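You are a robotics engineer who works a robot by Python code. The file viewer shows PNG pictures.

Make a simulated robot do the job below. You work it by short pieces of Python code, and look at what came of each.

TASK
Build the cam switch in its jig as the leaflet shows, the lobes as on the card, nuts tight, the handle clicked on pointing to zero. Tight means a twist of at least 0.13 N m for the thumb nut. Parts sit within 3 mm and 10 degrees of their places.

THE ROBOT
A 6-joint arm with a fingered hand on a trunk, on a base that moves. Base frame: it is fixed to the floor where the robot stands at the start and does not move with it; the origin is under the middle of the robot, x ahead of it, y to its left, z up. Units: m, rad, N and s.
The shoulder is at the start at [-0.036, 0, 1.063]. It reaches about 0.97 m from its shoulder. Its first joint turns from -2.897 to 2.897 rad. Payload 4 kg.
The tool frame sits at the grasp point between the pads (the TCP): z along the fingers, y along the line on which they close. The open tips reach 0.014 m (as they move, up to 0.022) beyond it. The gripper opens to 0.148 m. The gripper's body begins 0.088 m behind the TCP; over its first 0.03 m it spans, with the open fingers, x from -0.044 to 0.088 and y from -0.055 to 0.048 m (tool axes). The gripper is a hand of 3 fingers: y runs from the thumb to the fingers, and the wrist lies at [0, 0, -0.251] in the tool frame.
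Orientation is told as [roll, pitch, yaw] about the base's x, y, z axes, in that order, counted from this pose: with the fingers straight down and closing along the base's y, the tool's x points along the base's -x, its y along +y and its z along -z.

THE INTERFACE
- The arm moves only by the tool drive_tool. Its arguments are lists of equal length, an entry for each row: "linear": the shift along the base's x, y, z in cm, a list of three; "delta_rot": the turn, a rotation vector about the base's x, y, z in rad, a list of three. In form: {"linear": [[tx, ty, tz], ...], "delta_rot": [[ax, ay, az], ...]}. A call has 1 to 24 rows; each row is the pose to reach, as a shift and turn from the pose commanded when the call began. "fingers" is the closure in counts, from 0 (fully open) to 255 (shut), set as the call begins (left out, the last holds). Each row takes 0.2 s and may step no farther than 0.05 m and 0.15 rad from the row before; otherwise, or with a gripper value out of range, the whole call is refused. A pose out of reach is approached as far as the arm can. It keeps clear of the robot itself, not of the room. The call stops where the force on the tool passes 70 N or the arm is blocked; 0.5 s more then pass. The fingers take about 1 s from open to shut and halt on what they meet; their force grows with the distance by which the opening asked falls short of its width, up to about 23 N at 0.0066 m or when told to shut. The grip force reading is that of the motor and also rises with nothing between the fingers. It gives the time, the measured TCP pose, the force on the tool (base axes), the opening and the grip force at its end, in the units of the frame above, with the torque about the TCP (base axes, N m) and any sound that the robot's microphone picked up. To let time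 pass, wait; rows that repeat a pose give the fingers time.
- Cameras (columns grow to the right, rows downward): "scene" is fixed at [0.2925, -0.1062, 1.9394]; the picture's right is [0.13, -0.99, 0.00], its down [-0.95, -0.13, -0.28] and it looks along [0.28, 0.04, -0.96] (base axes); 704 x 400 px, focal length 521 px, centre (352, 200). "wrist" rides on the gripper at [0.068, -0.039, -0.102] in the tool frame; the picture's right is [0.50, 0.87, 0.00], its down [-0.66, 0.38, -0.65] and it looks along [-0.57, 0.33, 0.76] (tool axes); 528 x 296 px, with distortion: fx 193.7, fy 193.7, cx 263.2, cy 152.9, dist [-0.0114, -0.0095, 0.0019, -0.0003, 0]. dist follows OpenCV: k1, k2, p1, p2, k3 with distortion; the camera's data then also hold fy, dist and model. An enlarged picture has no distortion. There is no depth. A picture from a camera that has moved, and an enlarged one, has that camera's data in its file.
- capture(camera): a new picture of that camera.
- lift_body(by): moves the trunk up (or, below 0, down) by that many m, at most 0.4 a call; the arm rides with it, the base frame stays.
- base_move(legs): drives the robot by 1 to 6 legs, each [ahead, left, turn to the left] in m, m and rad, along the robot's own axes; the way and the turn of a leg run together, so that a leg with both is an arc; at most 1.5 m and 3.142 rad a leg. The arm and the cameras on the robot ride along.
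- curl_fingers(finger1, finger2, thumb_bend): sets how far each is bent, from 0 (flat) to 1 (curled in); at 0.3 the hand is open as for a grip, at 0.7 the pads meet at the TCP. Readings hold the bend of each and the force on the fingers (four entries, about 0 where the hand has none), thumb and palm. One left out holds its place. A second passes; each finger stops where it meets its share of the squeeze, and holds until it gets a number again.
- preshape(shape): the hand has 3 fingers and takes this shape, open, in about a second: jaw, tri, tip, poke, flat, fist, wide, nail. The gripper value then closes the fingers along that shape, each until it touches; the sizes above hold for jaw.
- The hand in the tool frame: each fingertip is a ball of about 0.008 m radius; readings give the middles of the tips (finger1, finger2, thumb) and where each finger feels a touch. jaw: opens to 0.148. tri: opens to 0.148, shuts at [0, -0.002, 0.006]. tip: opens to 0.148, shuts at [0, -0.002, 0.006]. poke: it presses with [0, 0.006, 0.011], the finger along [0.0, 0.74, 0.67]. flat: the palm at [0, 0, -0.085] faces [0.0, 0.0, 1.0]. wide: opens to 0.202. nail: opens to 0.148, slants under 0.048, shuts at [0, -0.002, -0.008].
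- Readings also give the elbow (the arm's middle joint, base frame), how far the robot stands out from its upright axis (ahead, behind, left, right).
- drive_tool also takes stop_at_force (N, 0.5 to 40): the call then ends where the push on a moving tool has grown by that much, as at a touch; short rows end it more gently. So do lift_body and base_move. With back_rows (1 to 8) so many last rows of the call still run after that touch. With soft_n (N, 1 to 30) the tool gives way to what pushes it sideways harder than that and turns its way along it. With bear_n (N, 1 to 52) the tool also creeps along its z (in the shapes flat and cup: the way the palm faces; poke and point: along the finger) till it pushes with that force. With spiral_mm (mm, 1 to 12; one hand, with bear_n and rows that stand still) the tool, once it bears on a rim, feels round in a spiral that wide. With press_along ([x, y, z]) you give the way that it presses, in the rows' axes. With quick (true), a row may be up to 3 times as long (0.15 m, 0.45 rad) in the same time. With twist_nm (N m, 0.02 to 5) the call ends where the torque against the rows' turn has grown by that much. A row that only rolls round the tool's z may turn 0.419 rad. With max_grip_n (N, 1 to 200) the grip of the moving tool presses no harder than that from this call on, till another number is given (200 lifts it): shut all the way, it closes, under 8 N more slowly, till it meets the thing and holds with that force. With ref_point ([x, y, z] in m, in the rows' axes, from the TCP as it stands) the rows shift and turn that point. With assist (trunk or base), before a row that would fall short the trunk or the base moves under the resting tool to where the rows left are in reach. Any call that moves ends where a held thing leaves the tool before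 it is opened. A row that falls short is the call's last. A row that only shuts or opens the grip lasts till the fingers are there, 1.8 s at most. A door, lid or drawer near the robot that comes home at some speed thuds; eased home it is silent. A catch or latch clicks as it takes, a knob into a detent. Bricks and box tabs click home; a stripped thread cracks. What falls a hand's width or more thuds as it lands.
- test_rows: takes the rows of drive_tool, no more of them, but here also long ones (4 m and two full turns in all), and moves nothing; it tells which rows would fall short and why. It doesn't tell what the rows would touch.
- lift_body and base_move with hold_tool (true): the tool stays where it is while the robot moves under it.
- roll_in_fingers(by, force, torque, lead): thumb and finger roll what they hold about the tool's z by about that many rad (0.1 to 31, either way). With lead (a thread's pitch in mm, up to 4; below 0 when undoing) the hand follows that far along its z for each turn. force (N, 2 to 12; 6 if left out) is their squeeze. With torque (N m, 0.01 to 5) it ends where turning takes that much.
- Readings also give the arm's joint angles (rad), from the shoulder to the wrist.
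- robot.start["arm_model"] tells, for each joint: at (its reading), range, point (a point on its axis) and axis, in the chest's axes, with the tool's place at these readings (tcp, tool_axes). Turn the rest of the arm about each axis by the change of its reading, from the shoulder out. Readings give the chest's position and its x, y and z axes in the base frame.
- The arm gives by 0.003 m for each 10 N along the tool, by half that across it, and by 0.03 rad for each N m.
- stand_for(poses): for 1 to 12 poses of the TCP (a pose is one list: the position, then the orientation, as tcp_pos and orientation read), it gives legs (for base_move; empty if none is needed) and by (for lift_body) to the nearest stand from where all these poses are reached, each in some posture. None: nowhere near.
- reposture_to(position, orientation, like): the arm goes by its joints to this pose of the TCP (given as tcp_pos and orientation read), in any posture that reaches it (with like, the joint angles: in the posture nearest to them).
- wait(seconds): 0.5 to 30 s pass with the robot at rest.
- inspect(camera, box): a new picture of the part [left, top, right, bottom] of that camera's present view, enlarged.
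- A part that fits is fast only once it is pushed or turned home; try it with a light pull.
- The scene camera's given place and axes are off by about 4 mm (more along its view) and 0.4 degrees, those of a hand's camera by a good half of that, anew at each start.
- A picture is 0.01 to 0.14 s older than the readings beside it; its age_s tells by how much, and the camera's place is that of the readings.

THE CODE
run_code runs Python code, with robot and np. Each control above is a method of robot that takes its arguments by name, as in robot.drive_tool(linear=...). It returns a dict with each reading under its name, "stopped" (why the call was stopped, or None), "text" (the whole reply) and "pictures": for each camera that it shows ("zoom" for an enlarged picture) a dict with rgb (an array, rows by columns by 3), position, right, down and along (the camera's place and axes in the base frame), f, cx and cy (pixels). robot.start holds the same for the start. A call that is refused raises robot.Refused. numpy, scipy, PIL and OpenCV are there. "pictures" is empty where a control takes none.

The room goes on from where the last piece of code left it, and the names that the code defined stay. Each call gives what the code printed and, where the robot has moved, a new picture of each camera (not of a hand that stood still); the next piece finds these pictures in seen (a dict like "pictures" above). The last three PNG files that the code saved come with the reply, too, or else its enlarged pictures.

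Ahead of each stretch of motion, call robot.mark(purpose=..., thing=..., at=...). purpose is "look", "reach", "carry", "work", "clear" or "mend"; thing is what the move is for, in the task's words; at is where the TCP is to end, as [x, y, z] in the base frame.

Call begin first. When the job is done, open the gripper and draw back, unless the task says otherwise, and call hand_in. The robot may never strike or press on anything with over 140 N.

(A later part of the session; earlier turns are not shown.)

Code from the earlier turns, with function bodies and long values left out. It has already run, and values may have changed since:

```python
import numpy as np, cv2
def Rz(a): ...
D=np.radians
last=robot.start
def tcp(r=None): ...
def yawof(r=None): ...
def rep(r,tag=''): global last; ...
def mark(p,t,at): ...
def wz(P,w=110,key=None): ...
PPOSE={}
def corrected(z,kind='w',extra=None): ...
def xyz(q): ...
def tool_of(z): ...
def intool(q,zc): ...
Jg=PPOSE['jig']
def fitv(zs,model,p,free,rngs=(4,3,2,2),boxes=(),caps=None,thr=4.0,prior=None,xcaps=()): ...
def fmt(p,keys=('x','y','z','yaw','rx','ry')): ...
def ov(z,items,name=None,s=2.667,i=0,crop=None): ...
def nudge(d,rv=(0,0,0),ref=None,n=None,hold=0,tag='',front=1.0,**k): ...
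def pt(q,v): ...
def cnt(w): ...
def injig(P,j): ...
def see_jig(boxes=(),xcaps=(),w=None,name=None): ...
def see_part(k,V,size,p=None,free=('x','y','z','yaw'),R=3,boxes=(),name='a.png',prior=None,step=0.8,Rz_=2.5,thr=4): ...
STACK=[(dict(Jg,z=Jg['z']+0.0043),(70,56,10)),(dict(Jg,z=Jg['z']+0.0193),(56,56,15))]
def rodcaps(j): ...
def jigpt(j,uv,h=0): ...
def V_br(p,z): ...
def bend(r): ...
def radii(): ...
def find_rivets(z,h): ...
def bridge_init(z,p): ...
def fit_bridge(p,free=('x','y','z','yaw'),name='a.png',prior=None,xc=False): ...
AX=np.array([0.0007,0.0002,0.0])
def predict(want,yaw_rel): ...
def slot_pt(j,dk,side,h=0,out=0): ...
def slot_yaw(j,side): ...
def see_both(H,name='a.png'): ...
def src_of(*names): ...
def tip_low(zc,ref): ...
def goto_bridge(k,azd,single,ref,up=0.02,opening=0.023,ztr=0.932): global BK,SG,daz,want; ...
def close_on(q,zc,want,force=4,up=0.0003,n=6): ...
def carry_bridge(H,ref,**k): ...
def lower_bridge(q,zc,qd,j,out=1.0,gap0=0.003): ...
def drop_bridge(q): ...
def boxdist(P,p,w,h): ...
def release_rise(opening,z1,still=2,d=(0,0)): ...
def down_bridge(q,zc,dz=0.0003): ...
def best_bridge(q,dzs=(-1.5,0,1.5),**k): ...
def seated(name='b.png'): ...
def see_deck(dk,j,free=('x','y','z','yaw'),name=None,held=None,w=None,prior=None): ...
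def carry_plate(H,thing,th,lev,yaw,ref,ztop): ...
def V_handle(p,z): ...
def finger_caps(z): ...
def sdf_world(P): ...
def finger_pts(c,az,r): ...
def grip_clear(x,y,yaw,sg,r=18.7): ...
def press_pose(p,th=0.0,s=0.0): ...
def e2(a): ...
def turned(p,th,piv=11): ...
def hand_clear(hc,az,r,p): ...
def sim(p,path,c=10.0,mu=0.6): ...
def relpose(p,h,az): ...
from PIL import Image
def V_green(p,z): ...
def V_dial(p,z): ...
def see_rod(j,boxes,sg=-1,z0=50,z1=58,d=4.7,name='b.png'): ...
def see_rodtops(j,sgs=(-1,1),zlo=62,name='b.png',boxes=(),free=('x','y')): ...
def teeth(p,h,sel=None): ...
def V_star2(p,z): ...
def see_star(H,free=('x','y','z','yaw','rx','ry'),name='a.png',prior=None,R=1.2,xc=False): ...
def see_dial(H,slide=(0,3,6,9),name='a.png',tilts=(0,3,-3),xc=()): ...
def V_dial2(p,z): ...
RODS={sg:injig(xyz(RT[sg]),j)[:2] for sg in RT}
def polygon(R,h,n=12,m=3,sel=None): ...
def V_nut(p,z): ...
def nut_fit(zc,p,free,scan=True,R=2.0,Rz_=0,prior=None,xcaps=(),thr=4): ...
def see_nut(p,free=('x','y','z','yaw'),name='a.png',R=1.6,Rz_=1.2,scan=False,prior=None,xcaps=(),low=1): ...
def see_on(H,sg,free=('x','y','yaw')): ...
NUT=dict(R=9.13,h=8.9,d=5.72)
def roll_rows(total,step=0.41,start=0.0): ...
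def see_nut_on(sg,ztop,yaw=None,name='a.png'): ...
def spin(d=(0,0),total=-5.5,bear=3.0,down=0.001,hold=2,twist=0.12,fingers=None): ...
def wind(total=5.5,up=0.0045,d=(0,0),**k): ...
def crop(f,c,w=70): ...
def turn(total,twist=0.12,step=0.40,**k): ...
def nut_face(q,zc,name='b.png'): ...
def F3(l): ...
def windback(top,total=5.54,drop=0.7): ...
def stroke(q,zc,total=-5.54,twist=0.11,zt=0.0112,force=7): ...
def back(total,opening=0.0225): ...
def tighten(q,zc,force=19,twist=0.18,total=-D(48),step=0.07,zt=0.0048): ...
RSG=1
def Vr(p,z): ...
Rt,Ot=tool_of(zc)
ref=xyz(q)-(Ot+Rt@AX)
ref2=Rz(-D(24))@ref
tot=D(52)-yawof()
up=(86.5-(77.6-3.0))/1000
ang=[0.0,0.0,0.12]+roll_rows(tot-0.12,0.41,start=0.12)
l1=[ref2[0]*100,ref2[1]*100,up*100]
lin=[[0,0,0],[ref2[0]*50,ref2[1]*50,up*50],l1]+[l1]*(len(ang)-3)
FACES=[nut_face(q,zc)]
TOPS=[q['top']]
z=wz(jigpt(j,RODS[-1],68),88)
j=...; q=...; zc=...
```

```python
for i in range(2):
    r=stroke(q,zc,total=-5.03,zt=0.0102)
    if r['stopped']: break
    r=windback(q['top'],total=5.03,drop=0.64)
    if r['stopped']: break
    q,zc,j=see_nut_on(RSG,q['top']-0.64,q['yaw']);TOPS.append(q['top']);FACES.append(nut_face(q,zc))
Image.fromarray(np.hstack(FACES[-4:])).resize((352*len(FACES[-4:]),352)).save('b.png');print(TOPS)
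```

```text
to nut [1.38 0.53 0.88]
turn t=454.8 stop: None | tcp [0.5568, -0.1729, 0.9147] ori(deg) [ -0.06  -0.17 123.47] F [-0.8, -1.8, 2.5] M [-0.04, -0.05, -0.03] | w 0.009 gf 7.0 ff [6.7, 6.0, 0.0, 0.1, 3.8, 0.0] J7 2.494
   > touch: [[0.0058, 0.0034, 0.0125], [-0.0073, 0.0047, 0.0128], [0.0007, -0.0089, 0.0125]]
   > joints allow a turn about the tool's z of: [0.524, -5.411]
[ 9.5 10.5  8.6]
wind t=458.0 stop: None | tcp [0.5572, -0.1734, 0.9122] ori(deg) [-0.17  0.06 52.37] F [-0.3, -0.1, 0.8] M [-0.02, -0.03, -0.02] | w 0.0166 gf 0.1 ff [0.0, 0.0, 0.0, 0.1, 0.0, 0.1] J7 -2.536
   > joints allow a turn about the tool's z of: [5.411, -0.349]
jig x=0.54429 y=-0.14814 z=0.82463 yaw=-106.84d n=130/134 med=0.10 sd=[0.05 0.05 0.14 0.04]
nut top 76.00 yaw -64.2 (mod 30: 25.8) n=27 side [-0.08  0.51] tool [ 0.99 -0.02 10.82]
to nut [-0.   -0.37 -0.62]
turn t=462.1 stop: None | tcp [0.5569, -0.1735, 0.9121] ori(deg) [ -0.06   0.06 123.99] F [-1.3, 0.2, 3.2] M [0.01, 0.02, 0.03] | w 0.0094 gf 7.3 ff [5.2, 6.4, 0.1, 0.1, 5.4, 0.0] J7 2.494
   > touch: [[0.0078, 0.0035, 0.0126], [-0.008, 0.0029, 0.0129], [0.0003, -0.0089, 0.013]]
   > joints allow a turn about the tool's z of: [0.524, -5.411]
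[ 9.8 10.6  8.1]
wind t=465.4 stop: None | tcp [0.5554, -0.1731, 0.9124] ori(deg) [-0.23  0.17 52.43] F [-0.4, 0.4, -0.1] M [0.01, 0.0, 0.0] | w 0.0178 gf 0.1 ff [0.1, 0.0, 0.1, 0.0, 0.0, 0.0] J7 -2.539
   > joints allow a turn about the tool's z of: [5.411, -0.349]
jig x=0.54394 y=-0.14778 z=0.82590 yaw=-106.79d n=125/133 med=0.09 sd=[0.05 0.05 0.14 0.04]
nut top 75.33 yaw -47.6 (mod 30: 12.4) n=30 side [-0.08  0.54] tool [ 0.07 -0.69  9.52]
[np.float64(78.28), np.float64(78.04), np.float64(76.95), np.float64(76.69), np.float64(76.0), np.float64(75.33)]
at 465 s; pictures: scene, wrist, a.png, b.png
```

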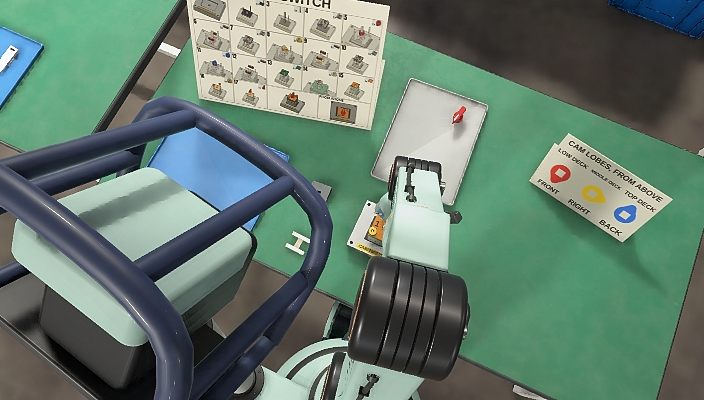

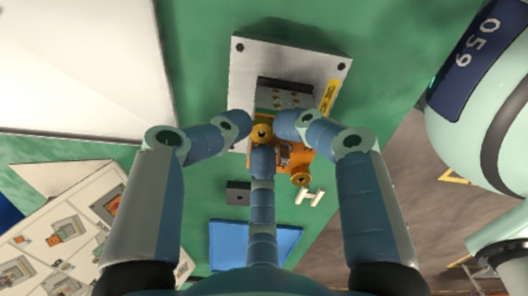

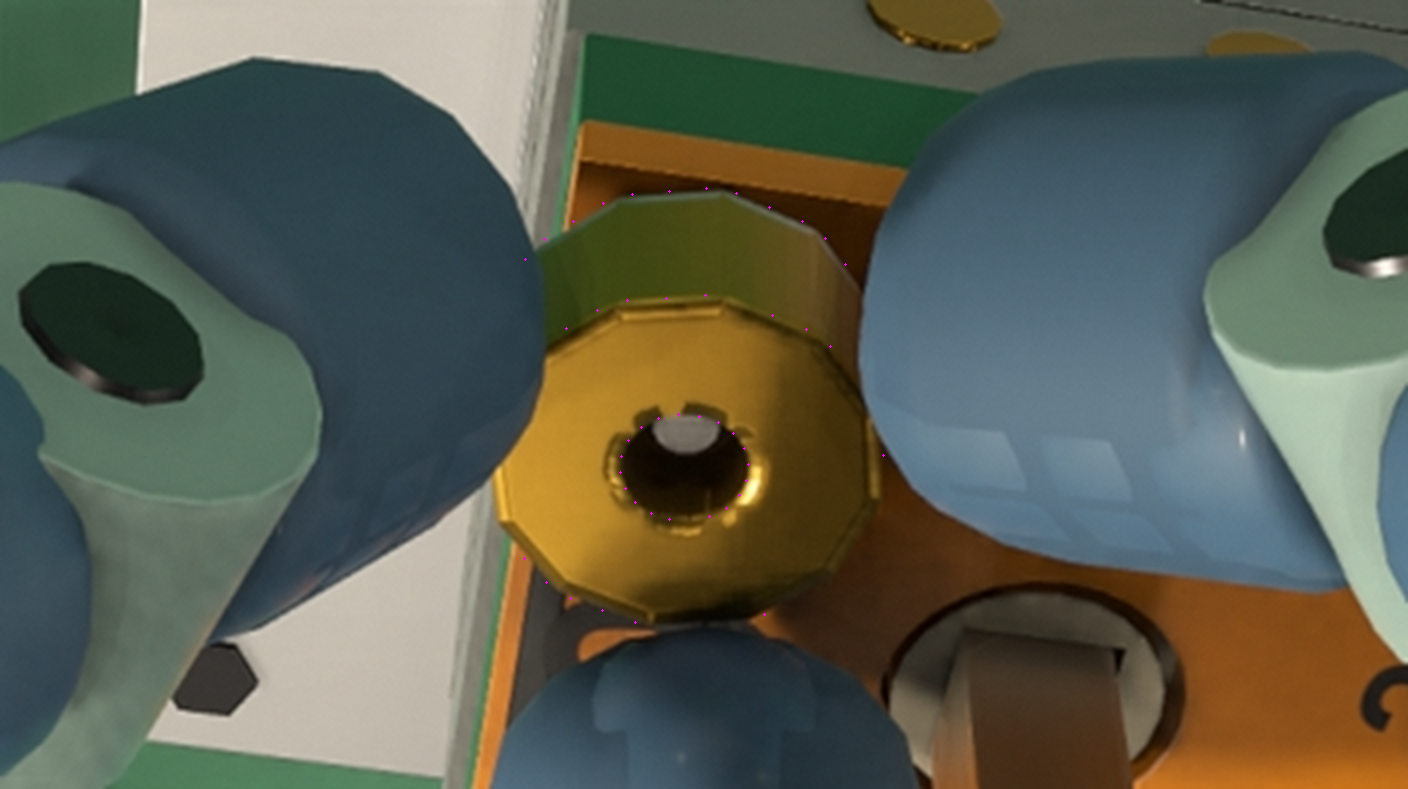

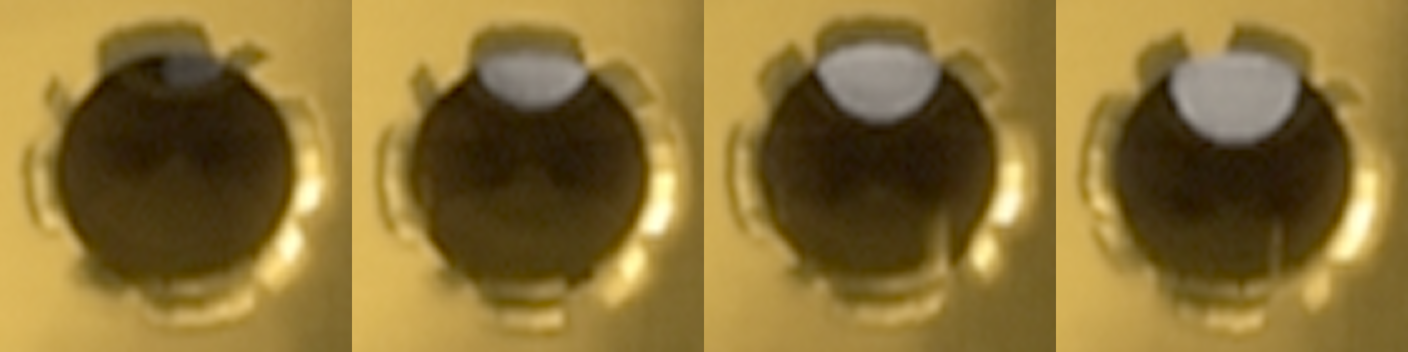

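```python
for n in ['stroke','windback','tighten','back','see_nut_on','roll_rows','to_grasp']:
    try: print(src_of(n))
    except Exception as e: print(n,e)
print(tcp(), yawof(), last['opening'] if 'opening' in last else last.keys())
```

```text
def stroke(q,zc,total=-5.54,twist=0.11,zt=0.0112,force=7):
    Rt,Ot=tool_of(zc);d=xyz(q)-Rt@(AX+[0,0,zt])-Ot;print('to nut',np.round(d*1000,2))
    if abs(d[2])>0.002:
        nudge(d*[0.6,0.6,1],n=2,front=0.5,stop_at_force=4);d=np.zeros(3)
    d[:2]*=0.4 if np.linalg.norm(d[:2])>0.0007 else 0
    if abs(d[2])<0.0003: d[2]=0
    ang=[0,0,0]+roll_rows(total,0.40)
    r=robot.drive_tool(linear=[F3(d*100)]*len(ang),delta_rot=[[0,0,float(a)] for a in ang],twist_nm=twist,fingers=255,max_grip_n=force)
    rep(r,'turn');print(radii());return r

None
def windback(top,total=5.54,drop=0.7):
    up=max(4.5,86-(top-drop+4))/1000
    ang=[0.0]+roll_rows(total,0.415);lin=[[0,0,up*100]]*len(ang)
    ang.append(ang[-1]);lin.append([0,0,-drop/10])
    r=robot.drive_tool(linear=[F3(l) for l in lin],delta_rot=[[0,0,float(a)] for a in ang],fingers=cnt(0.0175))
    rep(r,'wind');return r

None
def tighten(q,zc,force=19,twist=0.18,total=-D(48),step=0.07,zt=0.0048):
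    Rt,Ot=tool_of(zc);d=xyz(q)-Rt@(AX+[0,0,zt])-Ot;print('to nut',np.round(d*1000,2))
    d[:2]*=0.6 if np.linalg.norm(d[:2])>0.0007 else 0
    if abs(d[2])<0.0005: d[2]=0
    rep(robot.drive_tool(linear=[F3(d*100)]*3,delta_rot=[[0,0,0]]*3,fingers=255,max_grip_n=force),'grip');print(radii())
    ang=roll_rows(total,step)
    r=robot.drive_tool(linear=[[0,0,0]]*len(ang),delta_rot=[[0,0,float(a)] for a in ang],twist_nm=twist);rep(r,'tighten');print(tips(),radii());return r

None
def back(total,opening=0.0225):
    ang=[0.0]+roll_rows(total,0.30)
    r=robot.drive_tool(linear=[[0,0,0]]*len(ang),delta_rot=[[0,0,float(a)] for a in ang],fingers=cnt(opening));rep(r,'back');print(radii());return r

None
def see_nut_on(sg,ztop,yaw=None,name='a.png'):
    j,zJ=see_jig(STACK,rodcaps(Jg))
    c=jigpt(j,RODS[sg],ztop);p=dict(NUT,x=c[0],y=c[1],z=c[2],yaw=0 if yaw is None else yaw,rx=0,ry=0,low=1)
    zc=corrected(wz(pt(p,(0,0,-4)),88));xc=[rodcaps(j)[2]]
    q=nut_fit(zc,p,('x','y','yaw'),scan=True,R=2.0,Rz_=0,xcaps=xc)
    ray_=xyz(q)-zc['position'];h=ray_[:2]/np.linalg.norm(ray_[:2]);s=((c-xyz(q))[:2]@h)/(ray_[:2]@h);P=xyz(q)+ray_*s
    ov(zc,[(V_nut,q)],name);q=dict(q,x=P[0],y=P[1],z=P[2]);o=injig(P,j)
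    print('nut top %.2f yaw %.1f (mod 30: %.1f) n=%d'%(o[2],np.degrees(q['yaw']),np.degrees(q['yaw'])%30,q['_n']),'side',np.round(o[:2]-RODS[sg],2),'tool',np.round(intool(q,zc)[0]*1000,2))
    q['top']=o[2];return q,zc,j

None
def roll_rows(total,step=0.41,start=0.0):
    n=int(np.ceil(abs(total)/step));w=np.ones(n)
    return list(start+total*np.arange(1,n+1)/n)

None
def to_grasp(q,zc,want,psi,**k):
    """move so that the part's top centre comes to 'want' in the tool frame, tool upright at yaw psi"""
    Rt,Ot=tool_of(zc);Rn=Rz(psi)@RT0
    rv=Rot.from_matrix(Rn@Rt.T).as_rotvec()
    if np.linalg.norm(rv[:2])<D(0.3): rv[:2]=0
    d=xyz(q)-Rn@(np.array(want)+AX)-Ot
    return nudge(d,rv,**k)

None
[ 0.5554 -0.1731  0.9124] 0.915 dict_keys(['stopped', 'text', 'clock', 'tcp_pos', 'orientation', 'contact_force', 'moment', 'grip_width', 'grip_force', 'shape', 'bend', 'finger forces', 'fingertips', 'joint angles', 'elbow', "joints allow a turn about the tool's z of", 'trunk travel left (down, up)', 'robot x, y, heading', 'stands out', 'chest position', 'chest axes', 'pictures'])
at 465 s; pictures: none, as the robot has not moved
```

```python
mark('work','second thumb nut',tcp())
r=stroke(q,zc,total=-5.03,zt=0.0102)
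print(np.degrees(yawof()))
q,zc,j=see_nut_on(RSG,75.0,q['yaw'])
```

```text
to nut [ 1.09 -0.03  0.68]
turn t=469.5 stop: None | tcp [0.5584, -0.1734, 0.9117] ori(deg) [ -0.06   0.17 123.99] F [-1.6, -3.8, 2.0] M [-0.02, 0.04, 0.09] | w 0.0079 gf 6.8 ff [5.6, 6.9, 0.1, 0.0, 6.5, 0.1] J7 2.492
   > touch: [[0.0053, 0.0027, 0.0119], [-0.005, 0.0067, 0.0139], [-0.0009, -0.0091, 0.0124]]
   > joints allow a turn about the tool's z of: [0.524, -5.411]
[9.  8.5 9.3]
123.98806686631015
jig x=0.54497 y=-0.14652 z=0.82572 yaw=-106.98d n=91/95 med=0.06 sd=[0.03 0.05 0.1  0.04]
nut top 72.05 yaw -63.0 (mod 30: 27.0) n=4 side [ 1.52 -0.23] tool [ 0.29  1.37 15.05]
at 469 s; pictures: scene, wrist, a.png
```

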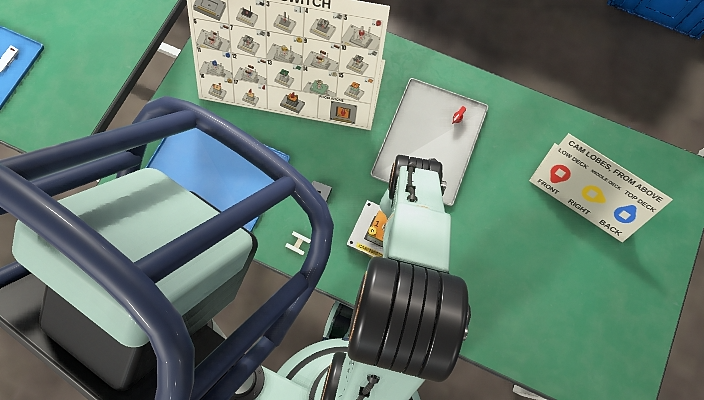

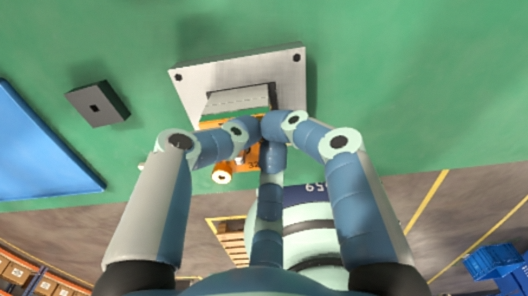

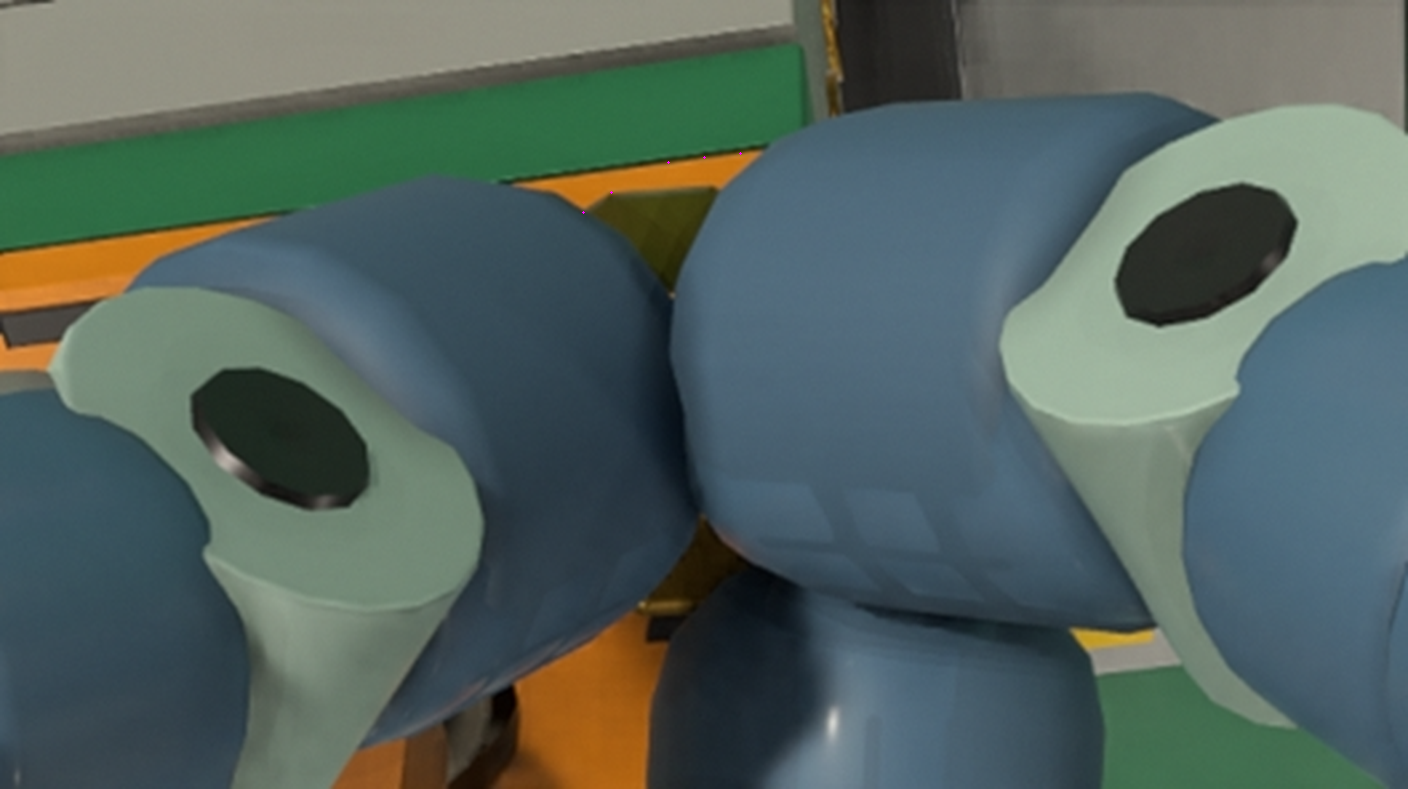

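```python
mark('work','second thumb nut',tcp())
r=back(D(48),opening=0.022)
print(np.degrees(yawof()))
q,zc,j=see_nut_on(RSG,75.0,0)
```

```text
back t=471.6 stop: None | tcp [0.559, -0.1728, 0.9133] ori(deg) [ -0.4    0.11 172.29] F [-0.3, 0.2, -0.2] M [0.0, 0.03, -0.01] | w 0.0214 gf 0.1 ff [0.1, 0.0, 0.1, 0.0, 0.0, 0.0] J7 1.63
   > joints allow a turn about the tool's z of: [1.396, -4.538]
[19.7 19.3 18.8]
172.28840899583855
jig x=0.54451 y=-0.14738 z=0.82733 yaw=-106.87d n=133/144 med=0.05 sd=[0.05 0.05 0.19 0.04]
nut top 73.05 yaw -8.0 (mod 30: 22.0) n=36 side [-0.33 -0.26] tool [-1.82  0.82 13.74]
at 472 s; pictures: scene, wrist, a.png
```

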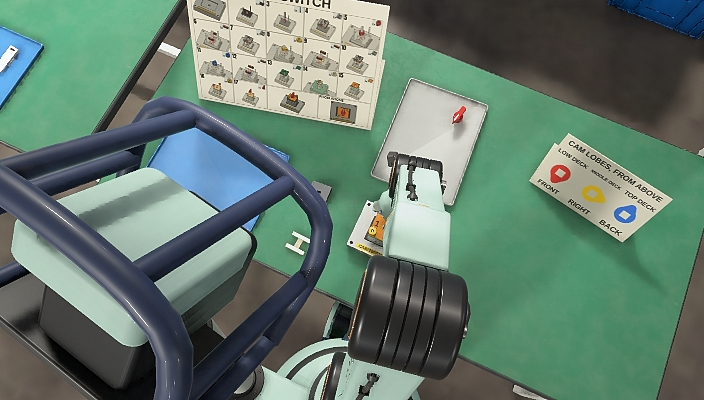

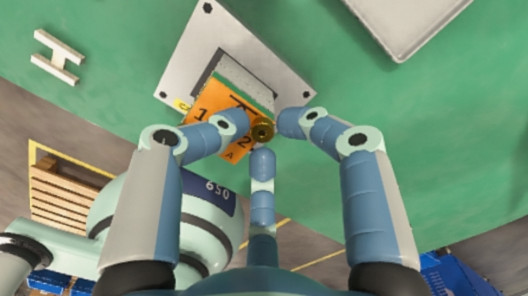

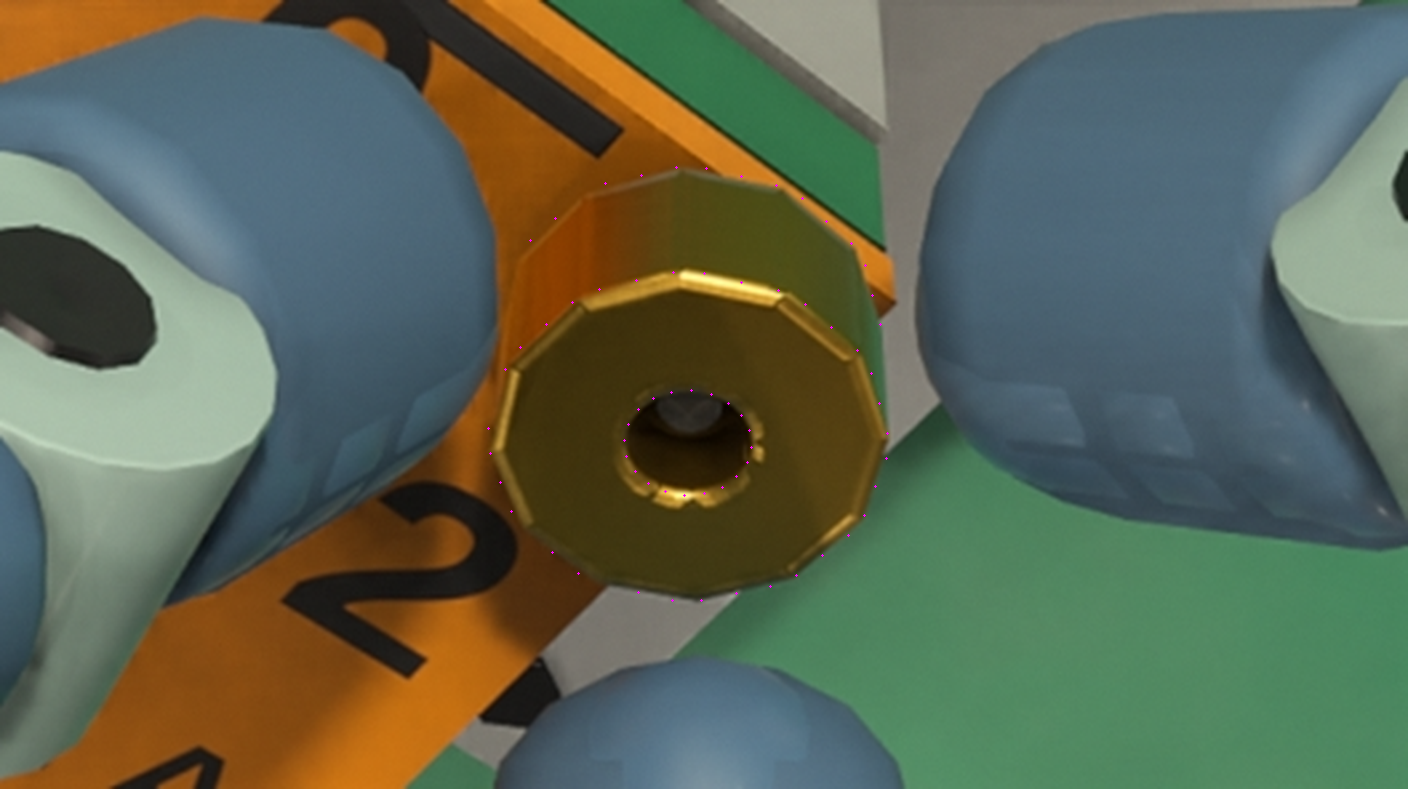

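```python
c=jigpt(j,(0,0),63.2);print(PPOSE['dial'])
pd_=dict(PPOSE['dial'],x=c[0],y=c[1],z=c[2])
print(j)
nb=[]
try:
    qd,zd=see_part('dial',V_dial,80,p=dict(pd_,yaw=j['yaw']),name='b.png')
    print('dial in jig',injig(xyz(qd),j),np.degrees(qd['yaw']-j['yaw']))
except Exception as e: print(e)
p=dict(q,low=1)
qq=nut_fit(zc,p,('x','y','z','yaw'),scan=True,R=1.5,Rz_=0,xcaps=[rodcaps(j)[2]])
print(fmt(qq),injig(xyz(qq),j),intool(qq,zc)[0]*1000)
ov(zc,[(V_nut,qq)],'a.png')
```

```text
.6887,  0.7251],
       [ 0.6887,  0.7251],
       [ 0.6887,  0.7251],
       [ 0.6887,  0.7251],
       [ 0.6887,  0.7251],
       [ 0.6887,  0.7251],
       [ 0.6887,  0.7251],
       [ 0.6887,  0.7251],
       [ 0.6887,  0.7251],
       [ 0.6887,  0.7251],
       [ 0.6887,  0.7251],
       [ 0.6887,  0.7251],
       [ 0.6887,  0.7251],
       [ 0.6887,  0.7251],
       [ 0.6887,  0.7251],
       [ 0.6887,  0.7251],
       [ 0.6887,  0.7251],
       [ 0.6887,  0.7251],
       [ 0.6887,  0.7251],
       [ 0.6887,  0.7251],
       [ 0.6887,  0.7251],
       [ 0.6887,  0.7251],
       [ 0.6887,  0.7251],
       [ 0.6887,  0.7251],
       [ 0.6887,  0.7251],
       [ 0.6887,  0.7251],
       [ 0.6887,  0.7251],
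       [ 0.6887,  0.7251],
       [ 0.6887,  0.7251],
       [ 0.6887,  0.7251],
       [ 0.6887,  0.7251],
       [ 0.6887,  0.7251],
       [ 0.6798, -0.7334],
       [ 0.6798, -0.7334],
       [ 0.6798, -0.7334],
       [ 0.6798, -0.7334],
       [ 0.6798, -0.7334],
       [ 0.6798, -0.7334],
       [ 0.6798, -0.7334],
       [ 0.6798, -0.7334],
       [ 0.6798, -0.7334],
       [ 0.6798, -0.7334],
       [ 0.6798, -0.7334],
       [ 0.6798, -0.7334],
       [ 0.6798, -0.7334],
       [ 0.6798, -0.7334],
       [ 0.6798, -0.7334],
       [ 0.6798, -0.7334],
       [ 0.6798, -0.7334],
       [ 0.6798, -0.7334],
       [ 0.6798, -0.7334],
       [ 0.6798, -0.7334],
       [ 0.6798, -0.7334],
       [ 0.6798, -0.7334],
       [ 0.6798, -0.7334],
       [ 0.6798, -0.7334],
       [ 0.6798, -0.7334],
       [ 0.6798, -0.7334],
       [ 0.6798, -0.7334],
       [ 0.6798, -0.7334],
       [ 0.6798, -0.7334],
       [ 0.6798, -0.7334],
       [ 0.6798, -0.7334],
       [ 0.6798, -0.7334],
       [ 0.6798, -0.7334],
       [ 0.6798, -0.7334],
       [ 0.6798, -0.7334],
       [ 0.6798, -0.7334],
       [ 0.6798, -0.7334],
       [ 0.6798, -0.7334],
       [ 0.6798, -0.7334],
       [ 0.6798, -0.7334],
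       [-0.9058, -0.4237],
       [-0.9058, -0.4237],
       [-0.9058, -0.4237],
       [-0.9058, -0.4237],
       [-0.9058, -0.4237],
       [-0.9058, -0.4237],
       [-0.9058, -0.4237],
       [-0.9058, -0.4237],
       [-0.9058, -0.4237],
       [-0.9058, -0.4237],
       [-0.9058, -0.4237],
       [-0.9058, -0.4237],
       [-0.9058, -0.4237],
       [-0.9058, -0.4237],
       [-0.9058, -0.4237],
       [-0.9058, -0.4237],
       [-0.9058, -0.4237],
       [-0.9058, -0.4237],
       [-0.9058, -0.4237],
       [-0.9058, -0.4237],
       [-0.9058, -0.4237],
       [-0.9058, -0.4237],
       [-0.9058, -0.4237],
       [-0.9058, -0.4237],
       [-0.9058, -0.4237],
       [-0.9058, -0.4237],
       [-0.9058, -0.4237],
       [-0.9058, -0.4237],
       [-0.9058, -0.4237],
       [-0.9058, -0.4237],
       [-0.9058, -0.4237],
       [-0.9058, -0.4237],
       [-0.9058, -0.4237],
       [-0.9058, -0.4237],
       [-0.9058, -0.4237],
       [-0.9058, -0.4237],
       [-0.9058, -0.4237],
       [-0.9058, -0.4237],
       [-0.9058, -0.4237],
       [-0.9058, -0.4237],
       [-0.5191,  0.8547],
       [-0.5191,  0.8547],
       [-0.5191,  0.8547],
       [-0.5191,  0.8547],
       [-0.5191,  0.8547],
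       [-0.5191,  0.8547],
       [-0.5191,  0.8547],
       [-0.5191,  0.8547],
       [-0.5191,  0.8547],
       [-0.5191,  0.8547],
       [-0.5191,  0.8547],
       [-0.5191,  0.8547],
       [-0.5191,  0.8547],
       [-0.5191,  0.8547],
       [-0.5191,  0.8547],
       [-0.5191,  0.8547],
       [-0.5191,  0.8547],
       [-0.5191,  0.8547],
       [-0.5191,  0.8547],
       [-0.5191,  0.8547],
       [-0.5191,  0.8547],
       [-0.5191,  0.8547],
       [-0.5191,  0.8547],
       [-0.5191,  0.8547],
       [ 0.7205,  0.6935],
       [ 0.7205,  0.6935],
       [ 0.7205,  0.6935],
       [ 0.7205,  0.6935],
       [ 0.7205,  0.6935],
       [ 0.7205,  0.6935],
       [ 0.7205,  0.6935],
       [ 0.7205,  0.6935],
       [ 0.7205,  0.6935],
       [ 0.7205,  0.6935],
       [ 0.7205,  0.6935],
       [ 0.7205,  0.6935],
       [ 0.7205,  0.6935],
       [ 0.7205,  0.6935],
       [ 0.7205,  0.6935],
       [ 0.7205,  0.6935],
       [ 0.7205,  0.6935],
       [ 0.7205,  0.6935],
       [ 0.7205,  0.6935],
       [ 0.7205,  0.6935],
       [ 0.7205,  0.6935],
       [ 0.7205,  0.6935],
       [ 0.7205,  0.6935],
       [ 0.7205,  0.6935],
       [ 0.5325, -0.8464],
       [ 0.5325, -0.8464],
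       [ 0.5325, -0.8464],
       [ 0.5325, -0.8464],
       [ 0.5325, -0.8464],
       [ 0.5325, -0.8464],
       [ 0.5325, -0.8464],
       [ 0.5325, -0.8464],
       [ 0.5325, -0.8464],
       [ 0.5325, -0.8464],
       [ 0.5325, -0.8464],
       [ 0.5325, -0.8464],
       [ 0.5325, -0.8464],
       [ 0.5325, -0.8464],
       [ 0.5325, -0.8464],
       [ 0.5325, -0.8464],
       [ 0.5325, -0.8464],
       [ 0.5325, -0.8464],
       [ 0.5325, -0.8464],
       [ 0.5325, -0.8464],
       [ 0.5325, -0.8464],
       [ 0.5325, -0.8464],
       [ 0.5325, -0.8464],
       [ 0.5325, -0.8464],
       [-0.8737, -0.4865],
       [-0.8737, -0.4865],
       [-0.8737, -0.4865],
       [-0.8737, -0.4865],
       [-0.8737, -0.4865],
       [-0.8737, -0.4865],
       [-0.8737, -0.4865],
       [-0.8737, -0.4865],
       [-0.8737, -0.4865],
       [-0.8737, -0.4865],
       [-0.8737, -0.4865],
       [-0.8737, -0.4865],
       [-0.8737, -0.4865],
       [-0.8737, -0.4865],
       [-0.8737, -0.4865],
       [-0.8737, -0.4865],
       [-0.8737, -0.4865],
       [-0.8737, -0.4865],
       [-0.8737, -0.4865],
       [-0.8737, -0.4865],
       [-0.8737, -0.4865],
       [-0.8737, -0.4865],
       [-0.8737, -0.4865],
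       [-0.8737, -0.4865]]), array([ True,  True,  True,  True,  True,  True,  True,  True,  True,
        True,  True, False, False, False, False, False, False, False,
       False, False, False, False, False, False, False, False, False,
       False, False, False, False, False, False, False, False, False,
       False, False,  True,  True, False, False, False, False, False,
        True,  True,  True,  True,  True,  True,  True,  True,  True,
        True,  True,  True, False, False, False, False, False, False,
       False, False, False, False, False, False, False, False,  True,
        True,  True,  True,  True,  True,  True,  True,  True,  True,
        True,  True,  True,  True,  True,  True,  True,  True,  True,
        True,  True,  True,  True,  True,  True,  True,  True,  True,
        True,  True,  True,  True,  True,  True,  True,  True,  True,
        True,  True,  True,  True,  True,  True,  True,  True,  True,
        True,  True, False, False,  True,  True,  True,  True,  True,
        True,  True,  True,  True,  True,  True,  True,  True,  True,
        True,  True,  True,  True,  True,  True,  True,  True,  True,
        True,  True,  True,  True,  True,  True,  True,  True,  True,
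        True,  True,  True,  True,  True,  True,  True,  True,  True,
        True,  True, False, False, False, False, False, False, False,
       False, False, False, False, False, False, False, False, False,
       False, False, False, False, False, False, False, False, False,
       False, False, False, False, False, False, False, False, False,
       False, False, False, False, False, False, False, False, False,
       False, False, False, False, False, False, False, False, False,
       False, False, False, False, False, False, False, False, False,
       False, False, False,  True,  True,  True,  True,  True,  True,
        True,  True,  True,  True,  True,  True,  True,  True,  True,
        True,  True,  True,  True,  True,  True,  True,  True,  True,
        True,  True,  True,  True]))], '_sd': array([0.0522, 0.0541, 0.1906, 0.044 ])}
dial x=0.54572 y=-0.14777 z=0.89009 yaw=-106.89d n=78/88 med=0.09 sd=[0.06 0.02 0.12 0.07] | d [ 1.21 -0.39 -0.44] tool [-17.51 -22.9   24.21]
dial in jig [ 0.02  1.27 62.76] -0.017731625709297438
x=0.55834 y=-0.17339 z=0.90071 yaw=-4.70d rx=0.00d ry=0.00d n=56/70 med=0.29 sd=[0.14 0.06 0.21 0.71] [20.88 20.79 73.38] [-1.5703  0.7153 13.4098]
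at 472 s; pictures: b.png, a.png
```

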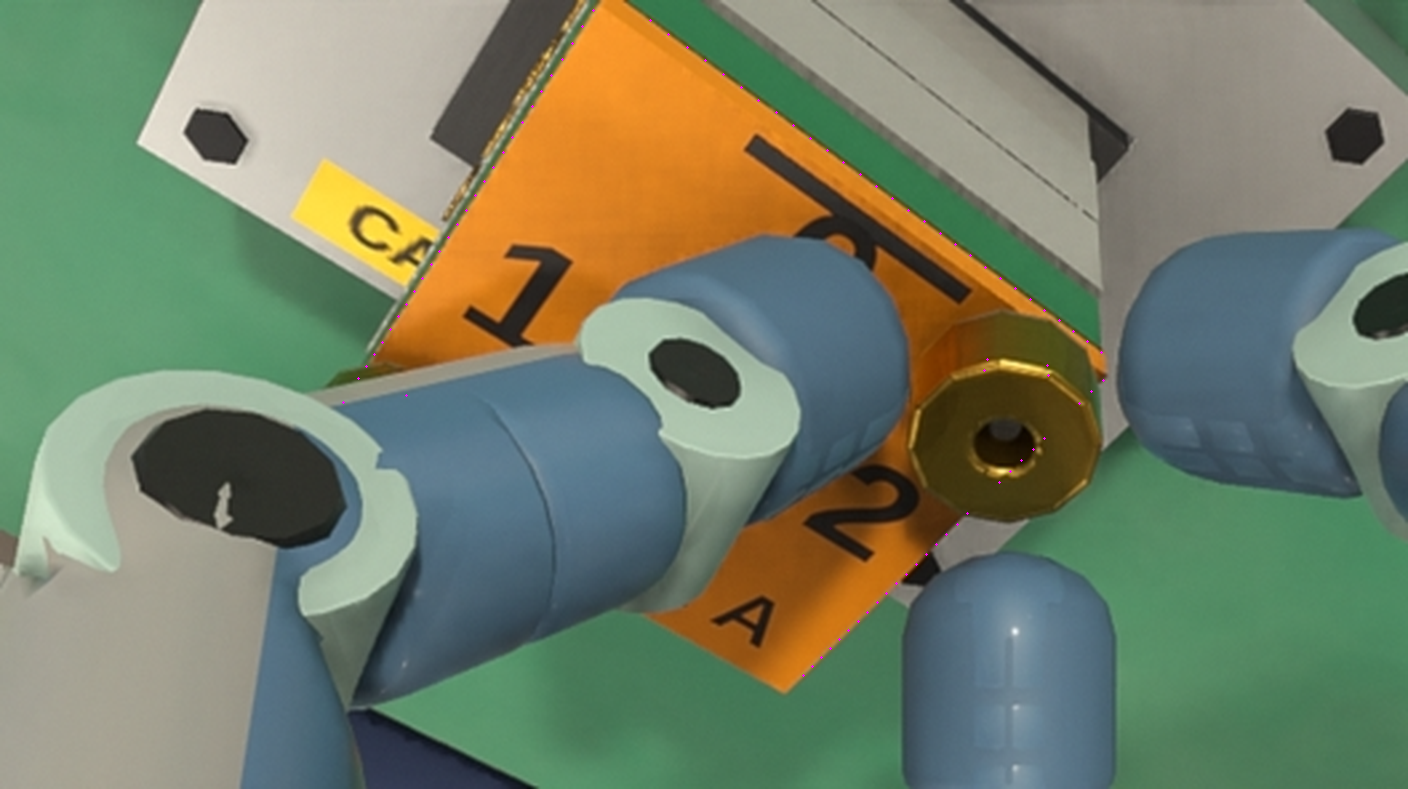

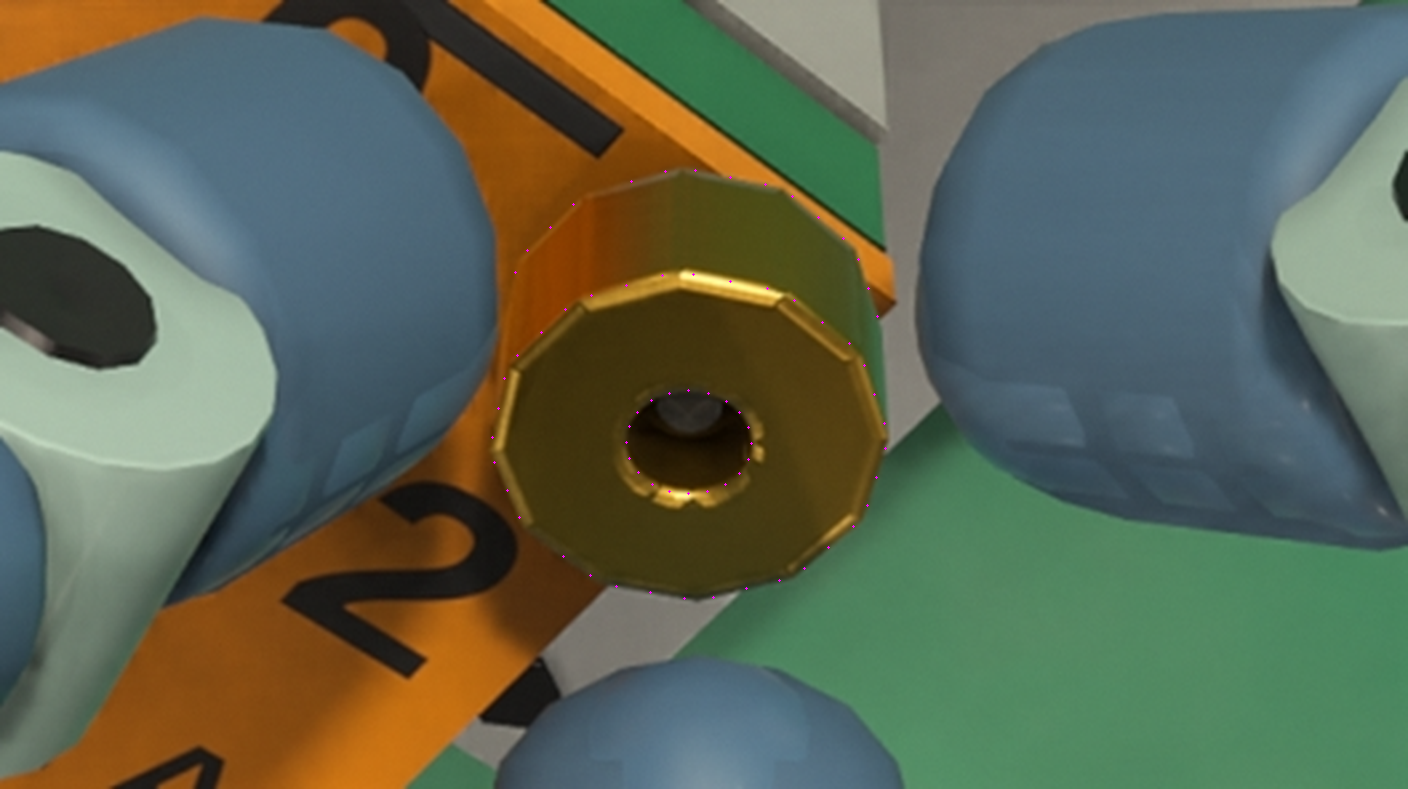

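```python
ray_=xyz(qq)-zc['position'];zt_=qd['z']+0.012
P=zc['position']+ray_*(zt_-zc['position'][2])/ray_[2]
q=dict(qq,x=P[0],y=P[1],z=P[2]);print(injig(P,j)-injig(xyz(qd),j),intool(q,zc)[0]*1000)
Rt,Ot=tool_of(zc);d=xyz(q)-Rt@(AX+[0,0,0.0048])-Ot;print(d*1000,AX)
mark('work','second thumb nut',tcp()+d)
nudge(d*[0.7,0.7,1],n=2,front=0.5,stop_at_force=4)
def nut_vs_dial(yaw,show='a.png'):
    c=jigpt(Jg,(0,0.7),63.2)
    qd,zd=see_part('dial',V_dial,80,p=dict(PPOSE['dial'],x=c[0],y=c[1],z=c[2],yaw=Jg['yaw']),name=None,R=4,Rz_=4)
    cc=xyz(qd)+Rz(qd['yaw'])@np.array([RODS[RSG][0],RODS[RSG][1],12.0])/1000
    p=dict(NUT,x=cc[0],y=cc[1],z=cc[2],yaw=yaw,rx=0,ry=0,low=1)
    zc=corrected(wz(pt(p,(0,0,-4)),88))
    q=nut_fit(zc,p,('x','y','yaw'),scan=True,R=1.6,Rz_=0)
    ov(zc,[(V_nut,q)],show)
    print('nut yaw %.1f (mod 30 %.1f) n=%d off'%(np.degrees(q['yaw']),np.degrees(q['yaw'])%30,q['_n']),np.round((xyz(q)-cc)*1000,2),'tool',np.round(intool(q,zc)[0]*1000,2))
    return q,zc,qd
q,zc,qd=nut_vs_dial(qq['yaw'])
```

```text
[20.26 20.27 12.  ] [-0.7255  0.2355 12.0354]
[-1.411   0.2087 -7.2354] [0.0007 0.0002 0.    ]
nudge mm [-0.99  0.15 -7.24] deg [0. 0. 0.]
 t=472.3 stop: None | tcp [0.5573, -0.1718, 0.9042] ori(deg) [ -0.46   0.06 172.06] F [-0.3, 0.0, -0.6] M [0.0, 0.0, -0.01] | w 0.0214 gf 0.0 ff [0.0, 0.0, 0.0, 0.0, 0.0, 0.0] J7 1.634
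   > joints allow a turn about the tool's z of: [1.396, -4.538]
dial x=0.54771 y=-0.14748 z=0.89224 yaw=-106.88d n=64/71 med=0.11 sd=[0.08 0.03 0.17 0.08] | d [ 3.64 -0.11  4.65] tool [-13.68 -23.39  12.71]
nut yaw -5.3 (mod 30 24.7) n=25 off [0.37 1.91 0.  ] tool [ 3.65 -1.1   0.52]
at 472 s; pictures: scene, wrist, a.png
```

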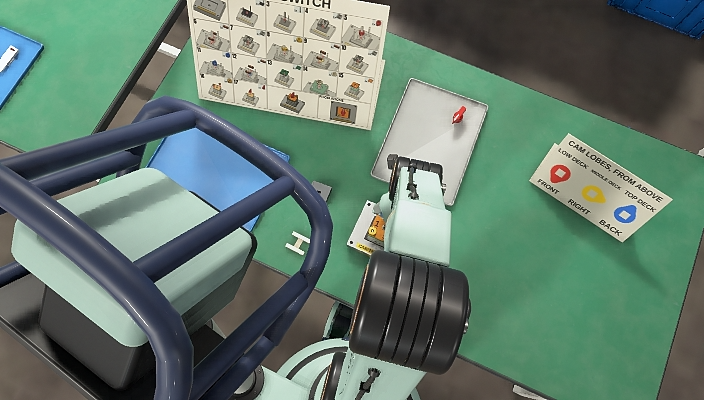

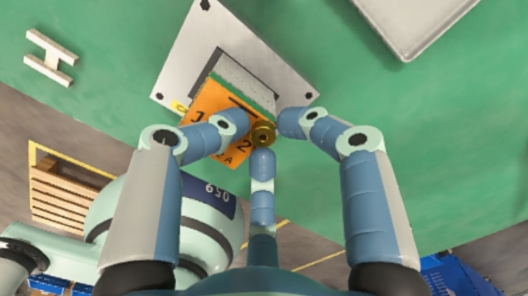

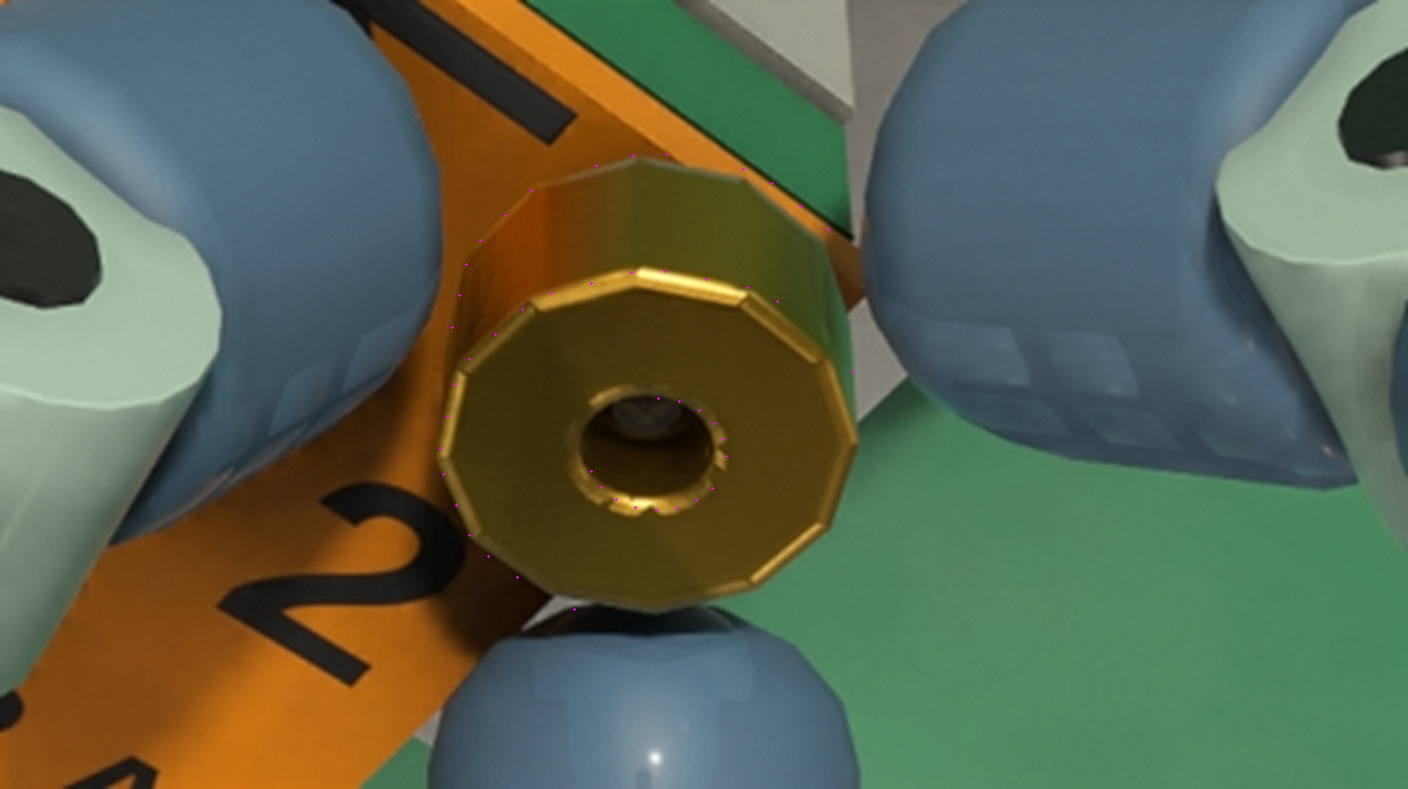

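```python
j,zJ=see_jig(STACK,rodcaps(Jg))
ray_=xyz(q)-zc['position'];zt_=j['z']+0.0748
P=zc['position']+ray_*(zt_-zc['position'][2])/ray_[2]
p=dict(q,x=P[0],y=P[1],z=P[2])
q1=nut_fit(zc,p,('x','y','yaw'),scan=True,R=1.2,Rz_=0);print(fmt(q1),injig(xyz(q1),j),intool(q1,zc)[0]*1000)
q2=fitv(zc,V_nut,q1,('x','y','z','yaw'),rngs=(5,4,3,2));print(fmt(q2),injig(xyz(q2),j),intool(q2,zc)[0]*1000)
ov(zc,[(V_nut,q1)],'a.png')
```

```text
jig x=0.54526 y=-0.14652 z=0.82621 yaw=-106.83d n=126/129 med=0.05 sd=[0.05 0.06 0.19 0.05]
x=0.55972 y=-0.17235 z=0.90101 yaw=-4.21d rx=0.00d ry=0.00d n=45/70 med=0.52 sd=[0.02 0.02 0.72] [20.54 21.32 74.8 ] [ 1.6219 -0.4787  3.7484]
x=0.55907 y=-0.17263 z=0.90002 yaw=-5.53d rx=0.00d ry=0.00d n=59/71 med=0.31 sd=[0.13 0.06 0.19 0.71] [20.99 20.78 73.82] [ 1.0225 -0.1044  4.7289]
at 472 s; pictures: a.png
```

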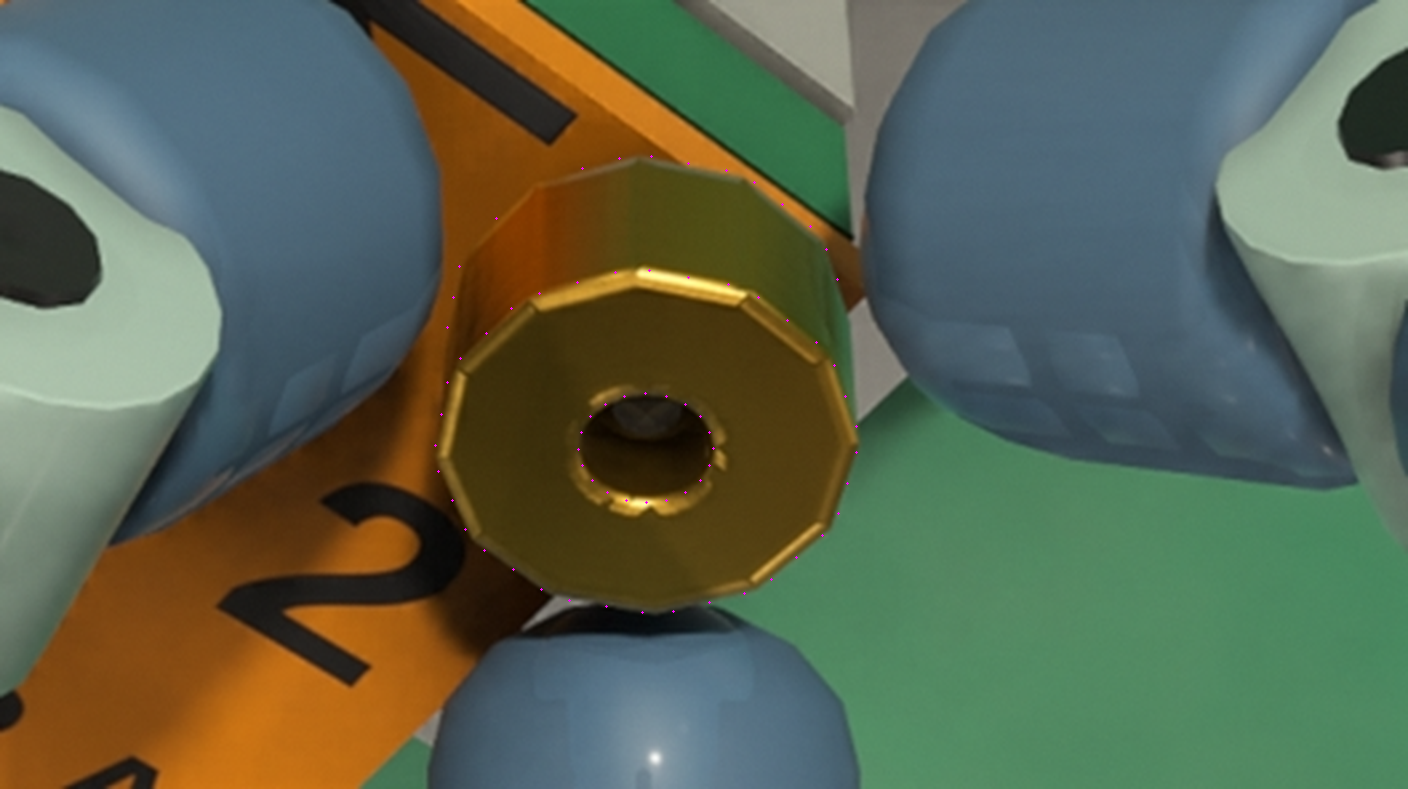

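```python
mark('work','second thumb nut',tcp())
q=dict(q2,x=(q1['x']+q2['x'])/2,y=(q1['y']+q2['y'])/2,z=(q1['z']+q2['z'])/2);f0=nut_face(q,zc)
r=tighten(q,zc,force=19,twist=0.18,total=-D(48))
print(r['text'][:600])
```

```text
to nut [0.68 0.4  0.57]
grip t=473.6 stop: None | tcp [0.5578, -0.1722, 0.904] ori(deg) [ -0.46   0.06 172.06] F [-0.4, 1.2, 0.6] M [0.02, 0.03, 0.03] | w 0.0124 gf 19.4 ff [15.2, 17.2, 0.1, 0.1, 18.0, 0.0] J7 1.63
   > mean force: [-0.26, 1.26, 0.08]
   > touch: [[0.0076, 0.0054, 0.0045], [-0.0084, 0.0057, 0.0049], [-0.0006, -0.0082, 0.0062]]
   > joints allow a turn about the tool's z of: [1.396, -4.538]
[14.1 13.9 12.4]
tighten t=478.1 stop: None | tcp [0.5587, -0.173, 0.9058] ori(deg) [ -0.17  -0.11 124.45] F [0.9, -1.3, 0.0] M [0.0, 0.03, 0.16] | w 0.012 gf 18.6 ff [16.2, 21.4, 0.1, 0.0, 16.6, 0.0] J7 2.475
   > touch: [[0.0059, 0.0056, 0.0051], [-0.01, 0.0063, 0.007], [-0.0009, -0.0067, 0.0056]]
   > joints allow a turn about the tool's z of: [0.524, -5.411]
[[ 11.    7.1   4.9]
 [-13.5   6.5   6.1]
 [  0.7 -12.2   5.5]] [13.1 14.9 12.2]
clock: 478.1
tcp_pos: [0.5587, -0.173, 0.9058]
orientation: [-0.003, -0.002, 2.172]
contact_force: [0.9, -1.3, 0.0]
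moment: [0.0, 0.03, 0.16]
grip_width: 0.012
grip_force: 18.6
shape: tip
bend: [0.68, 0.66, 0.67]
finger forces: [16.2, 21.4, 0.1, 0.0, 16.6, 0.0]
fingertips: [[0.011, 0.0071, 0.0049], [-0.0135, 0.0065, 0.0061], [0.0007, -0.0122, 0.0055]]
touch: [[0.0059, 0.0056, 0.0051], [-0.01, 0.0063, 0.007], [-0.0009, -0.0067, 0.0056]]
joint angles: [-0.195, 0.035, 0.0, 2.347, -0.054, 0.588, 2.475]
elbow: [0.3349, -0.1575, 1.4219]
joints allow a turn about the tool's z of: [0.524, -5.411]
trun
at 478 s; pictures: scene, wrist
```

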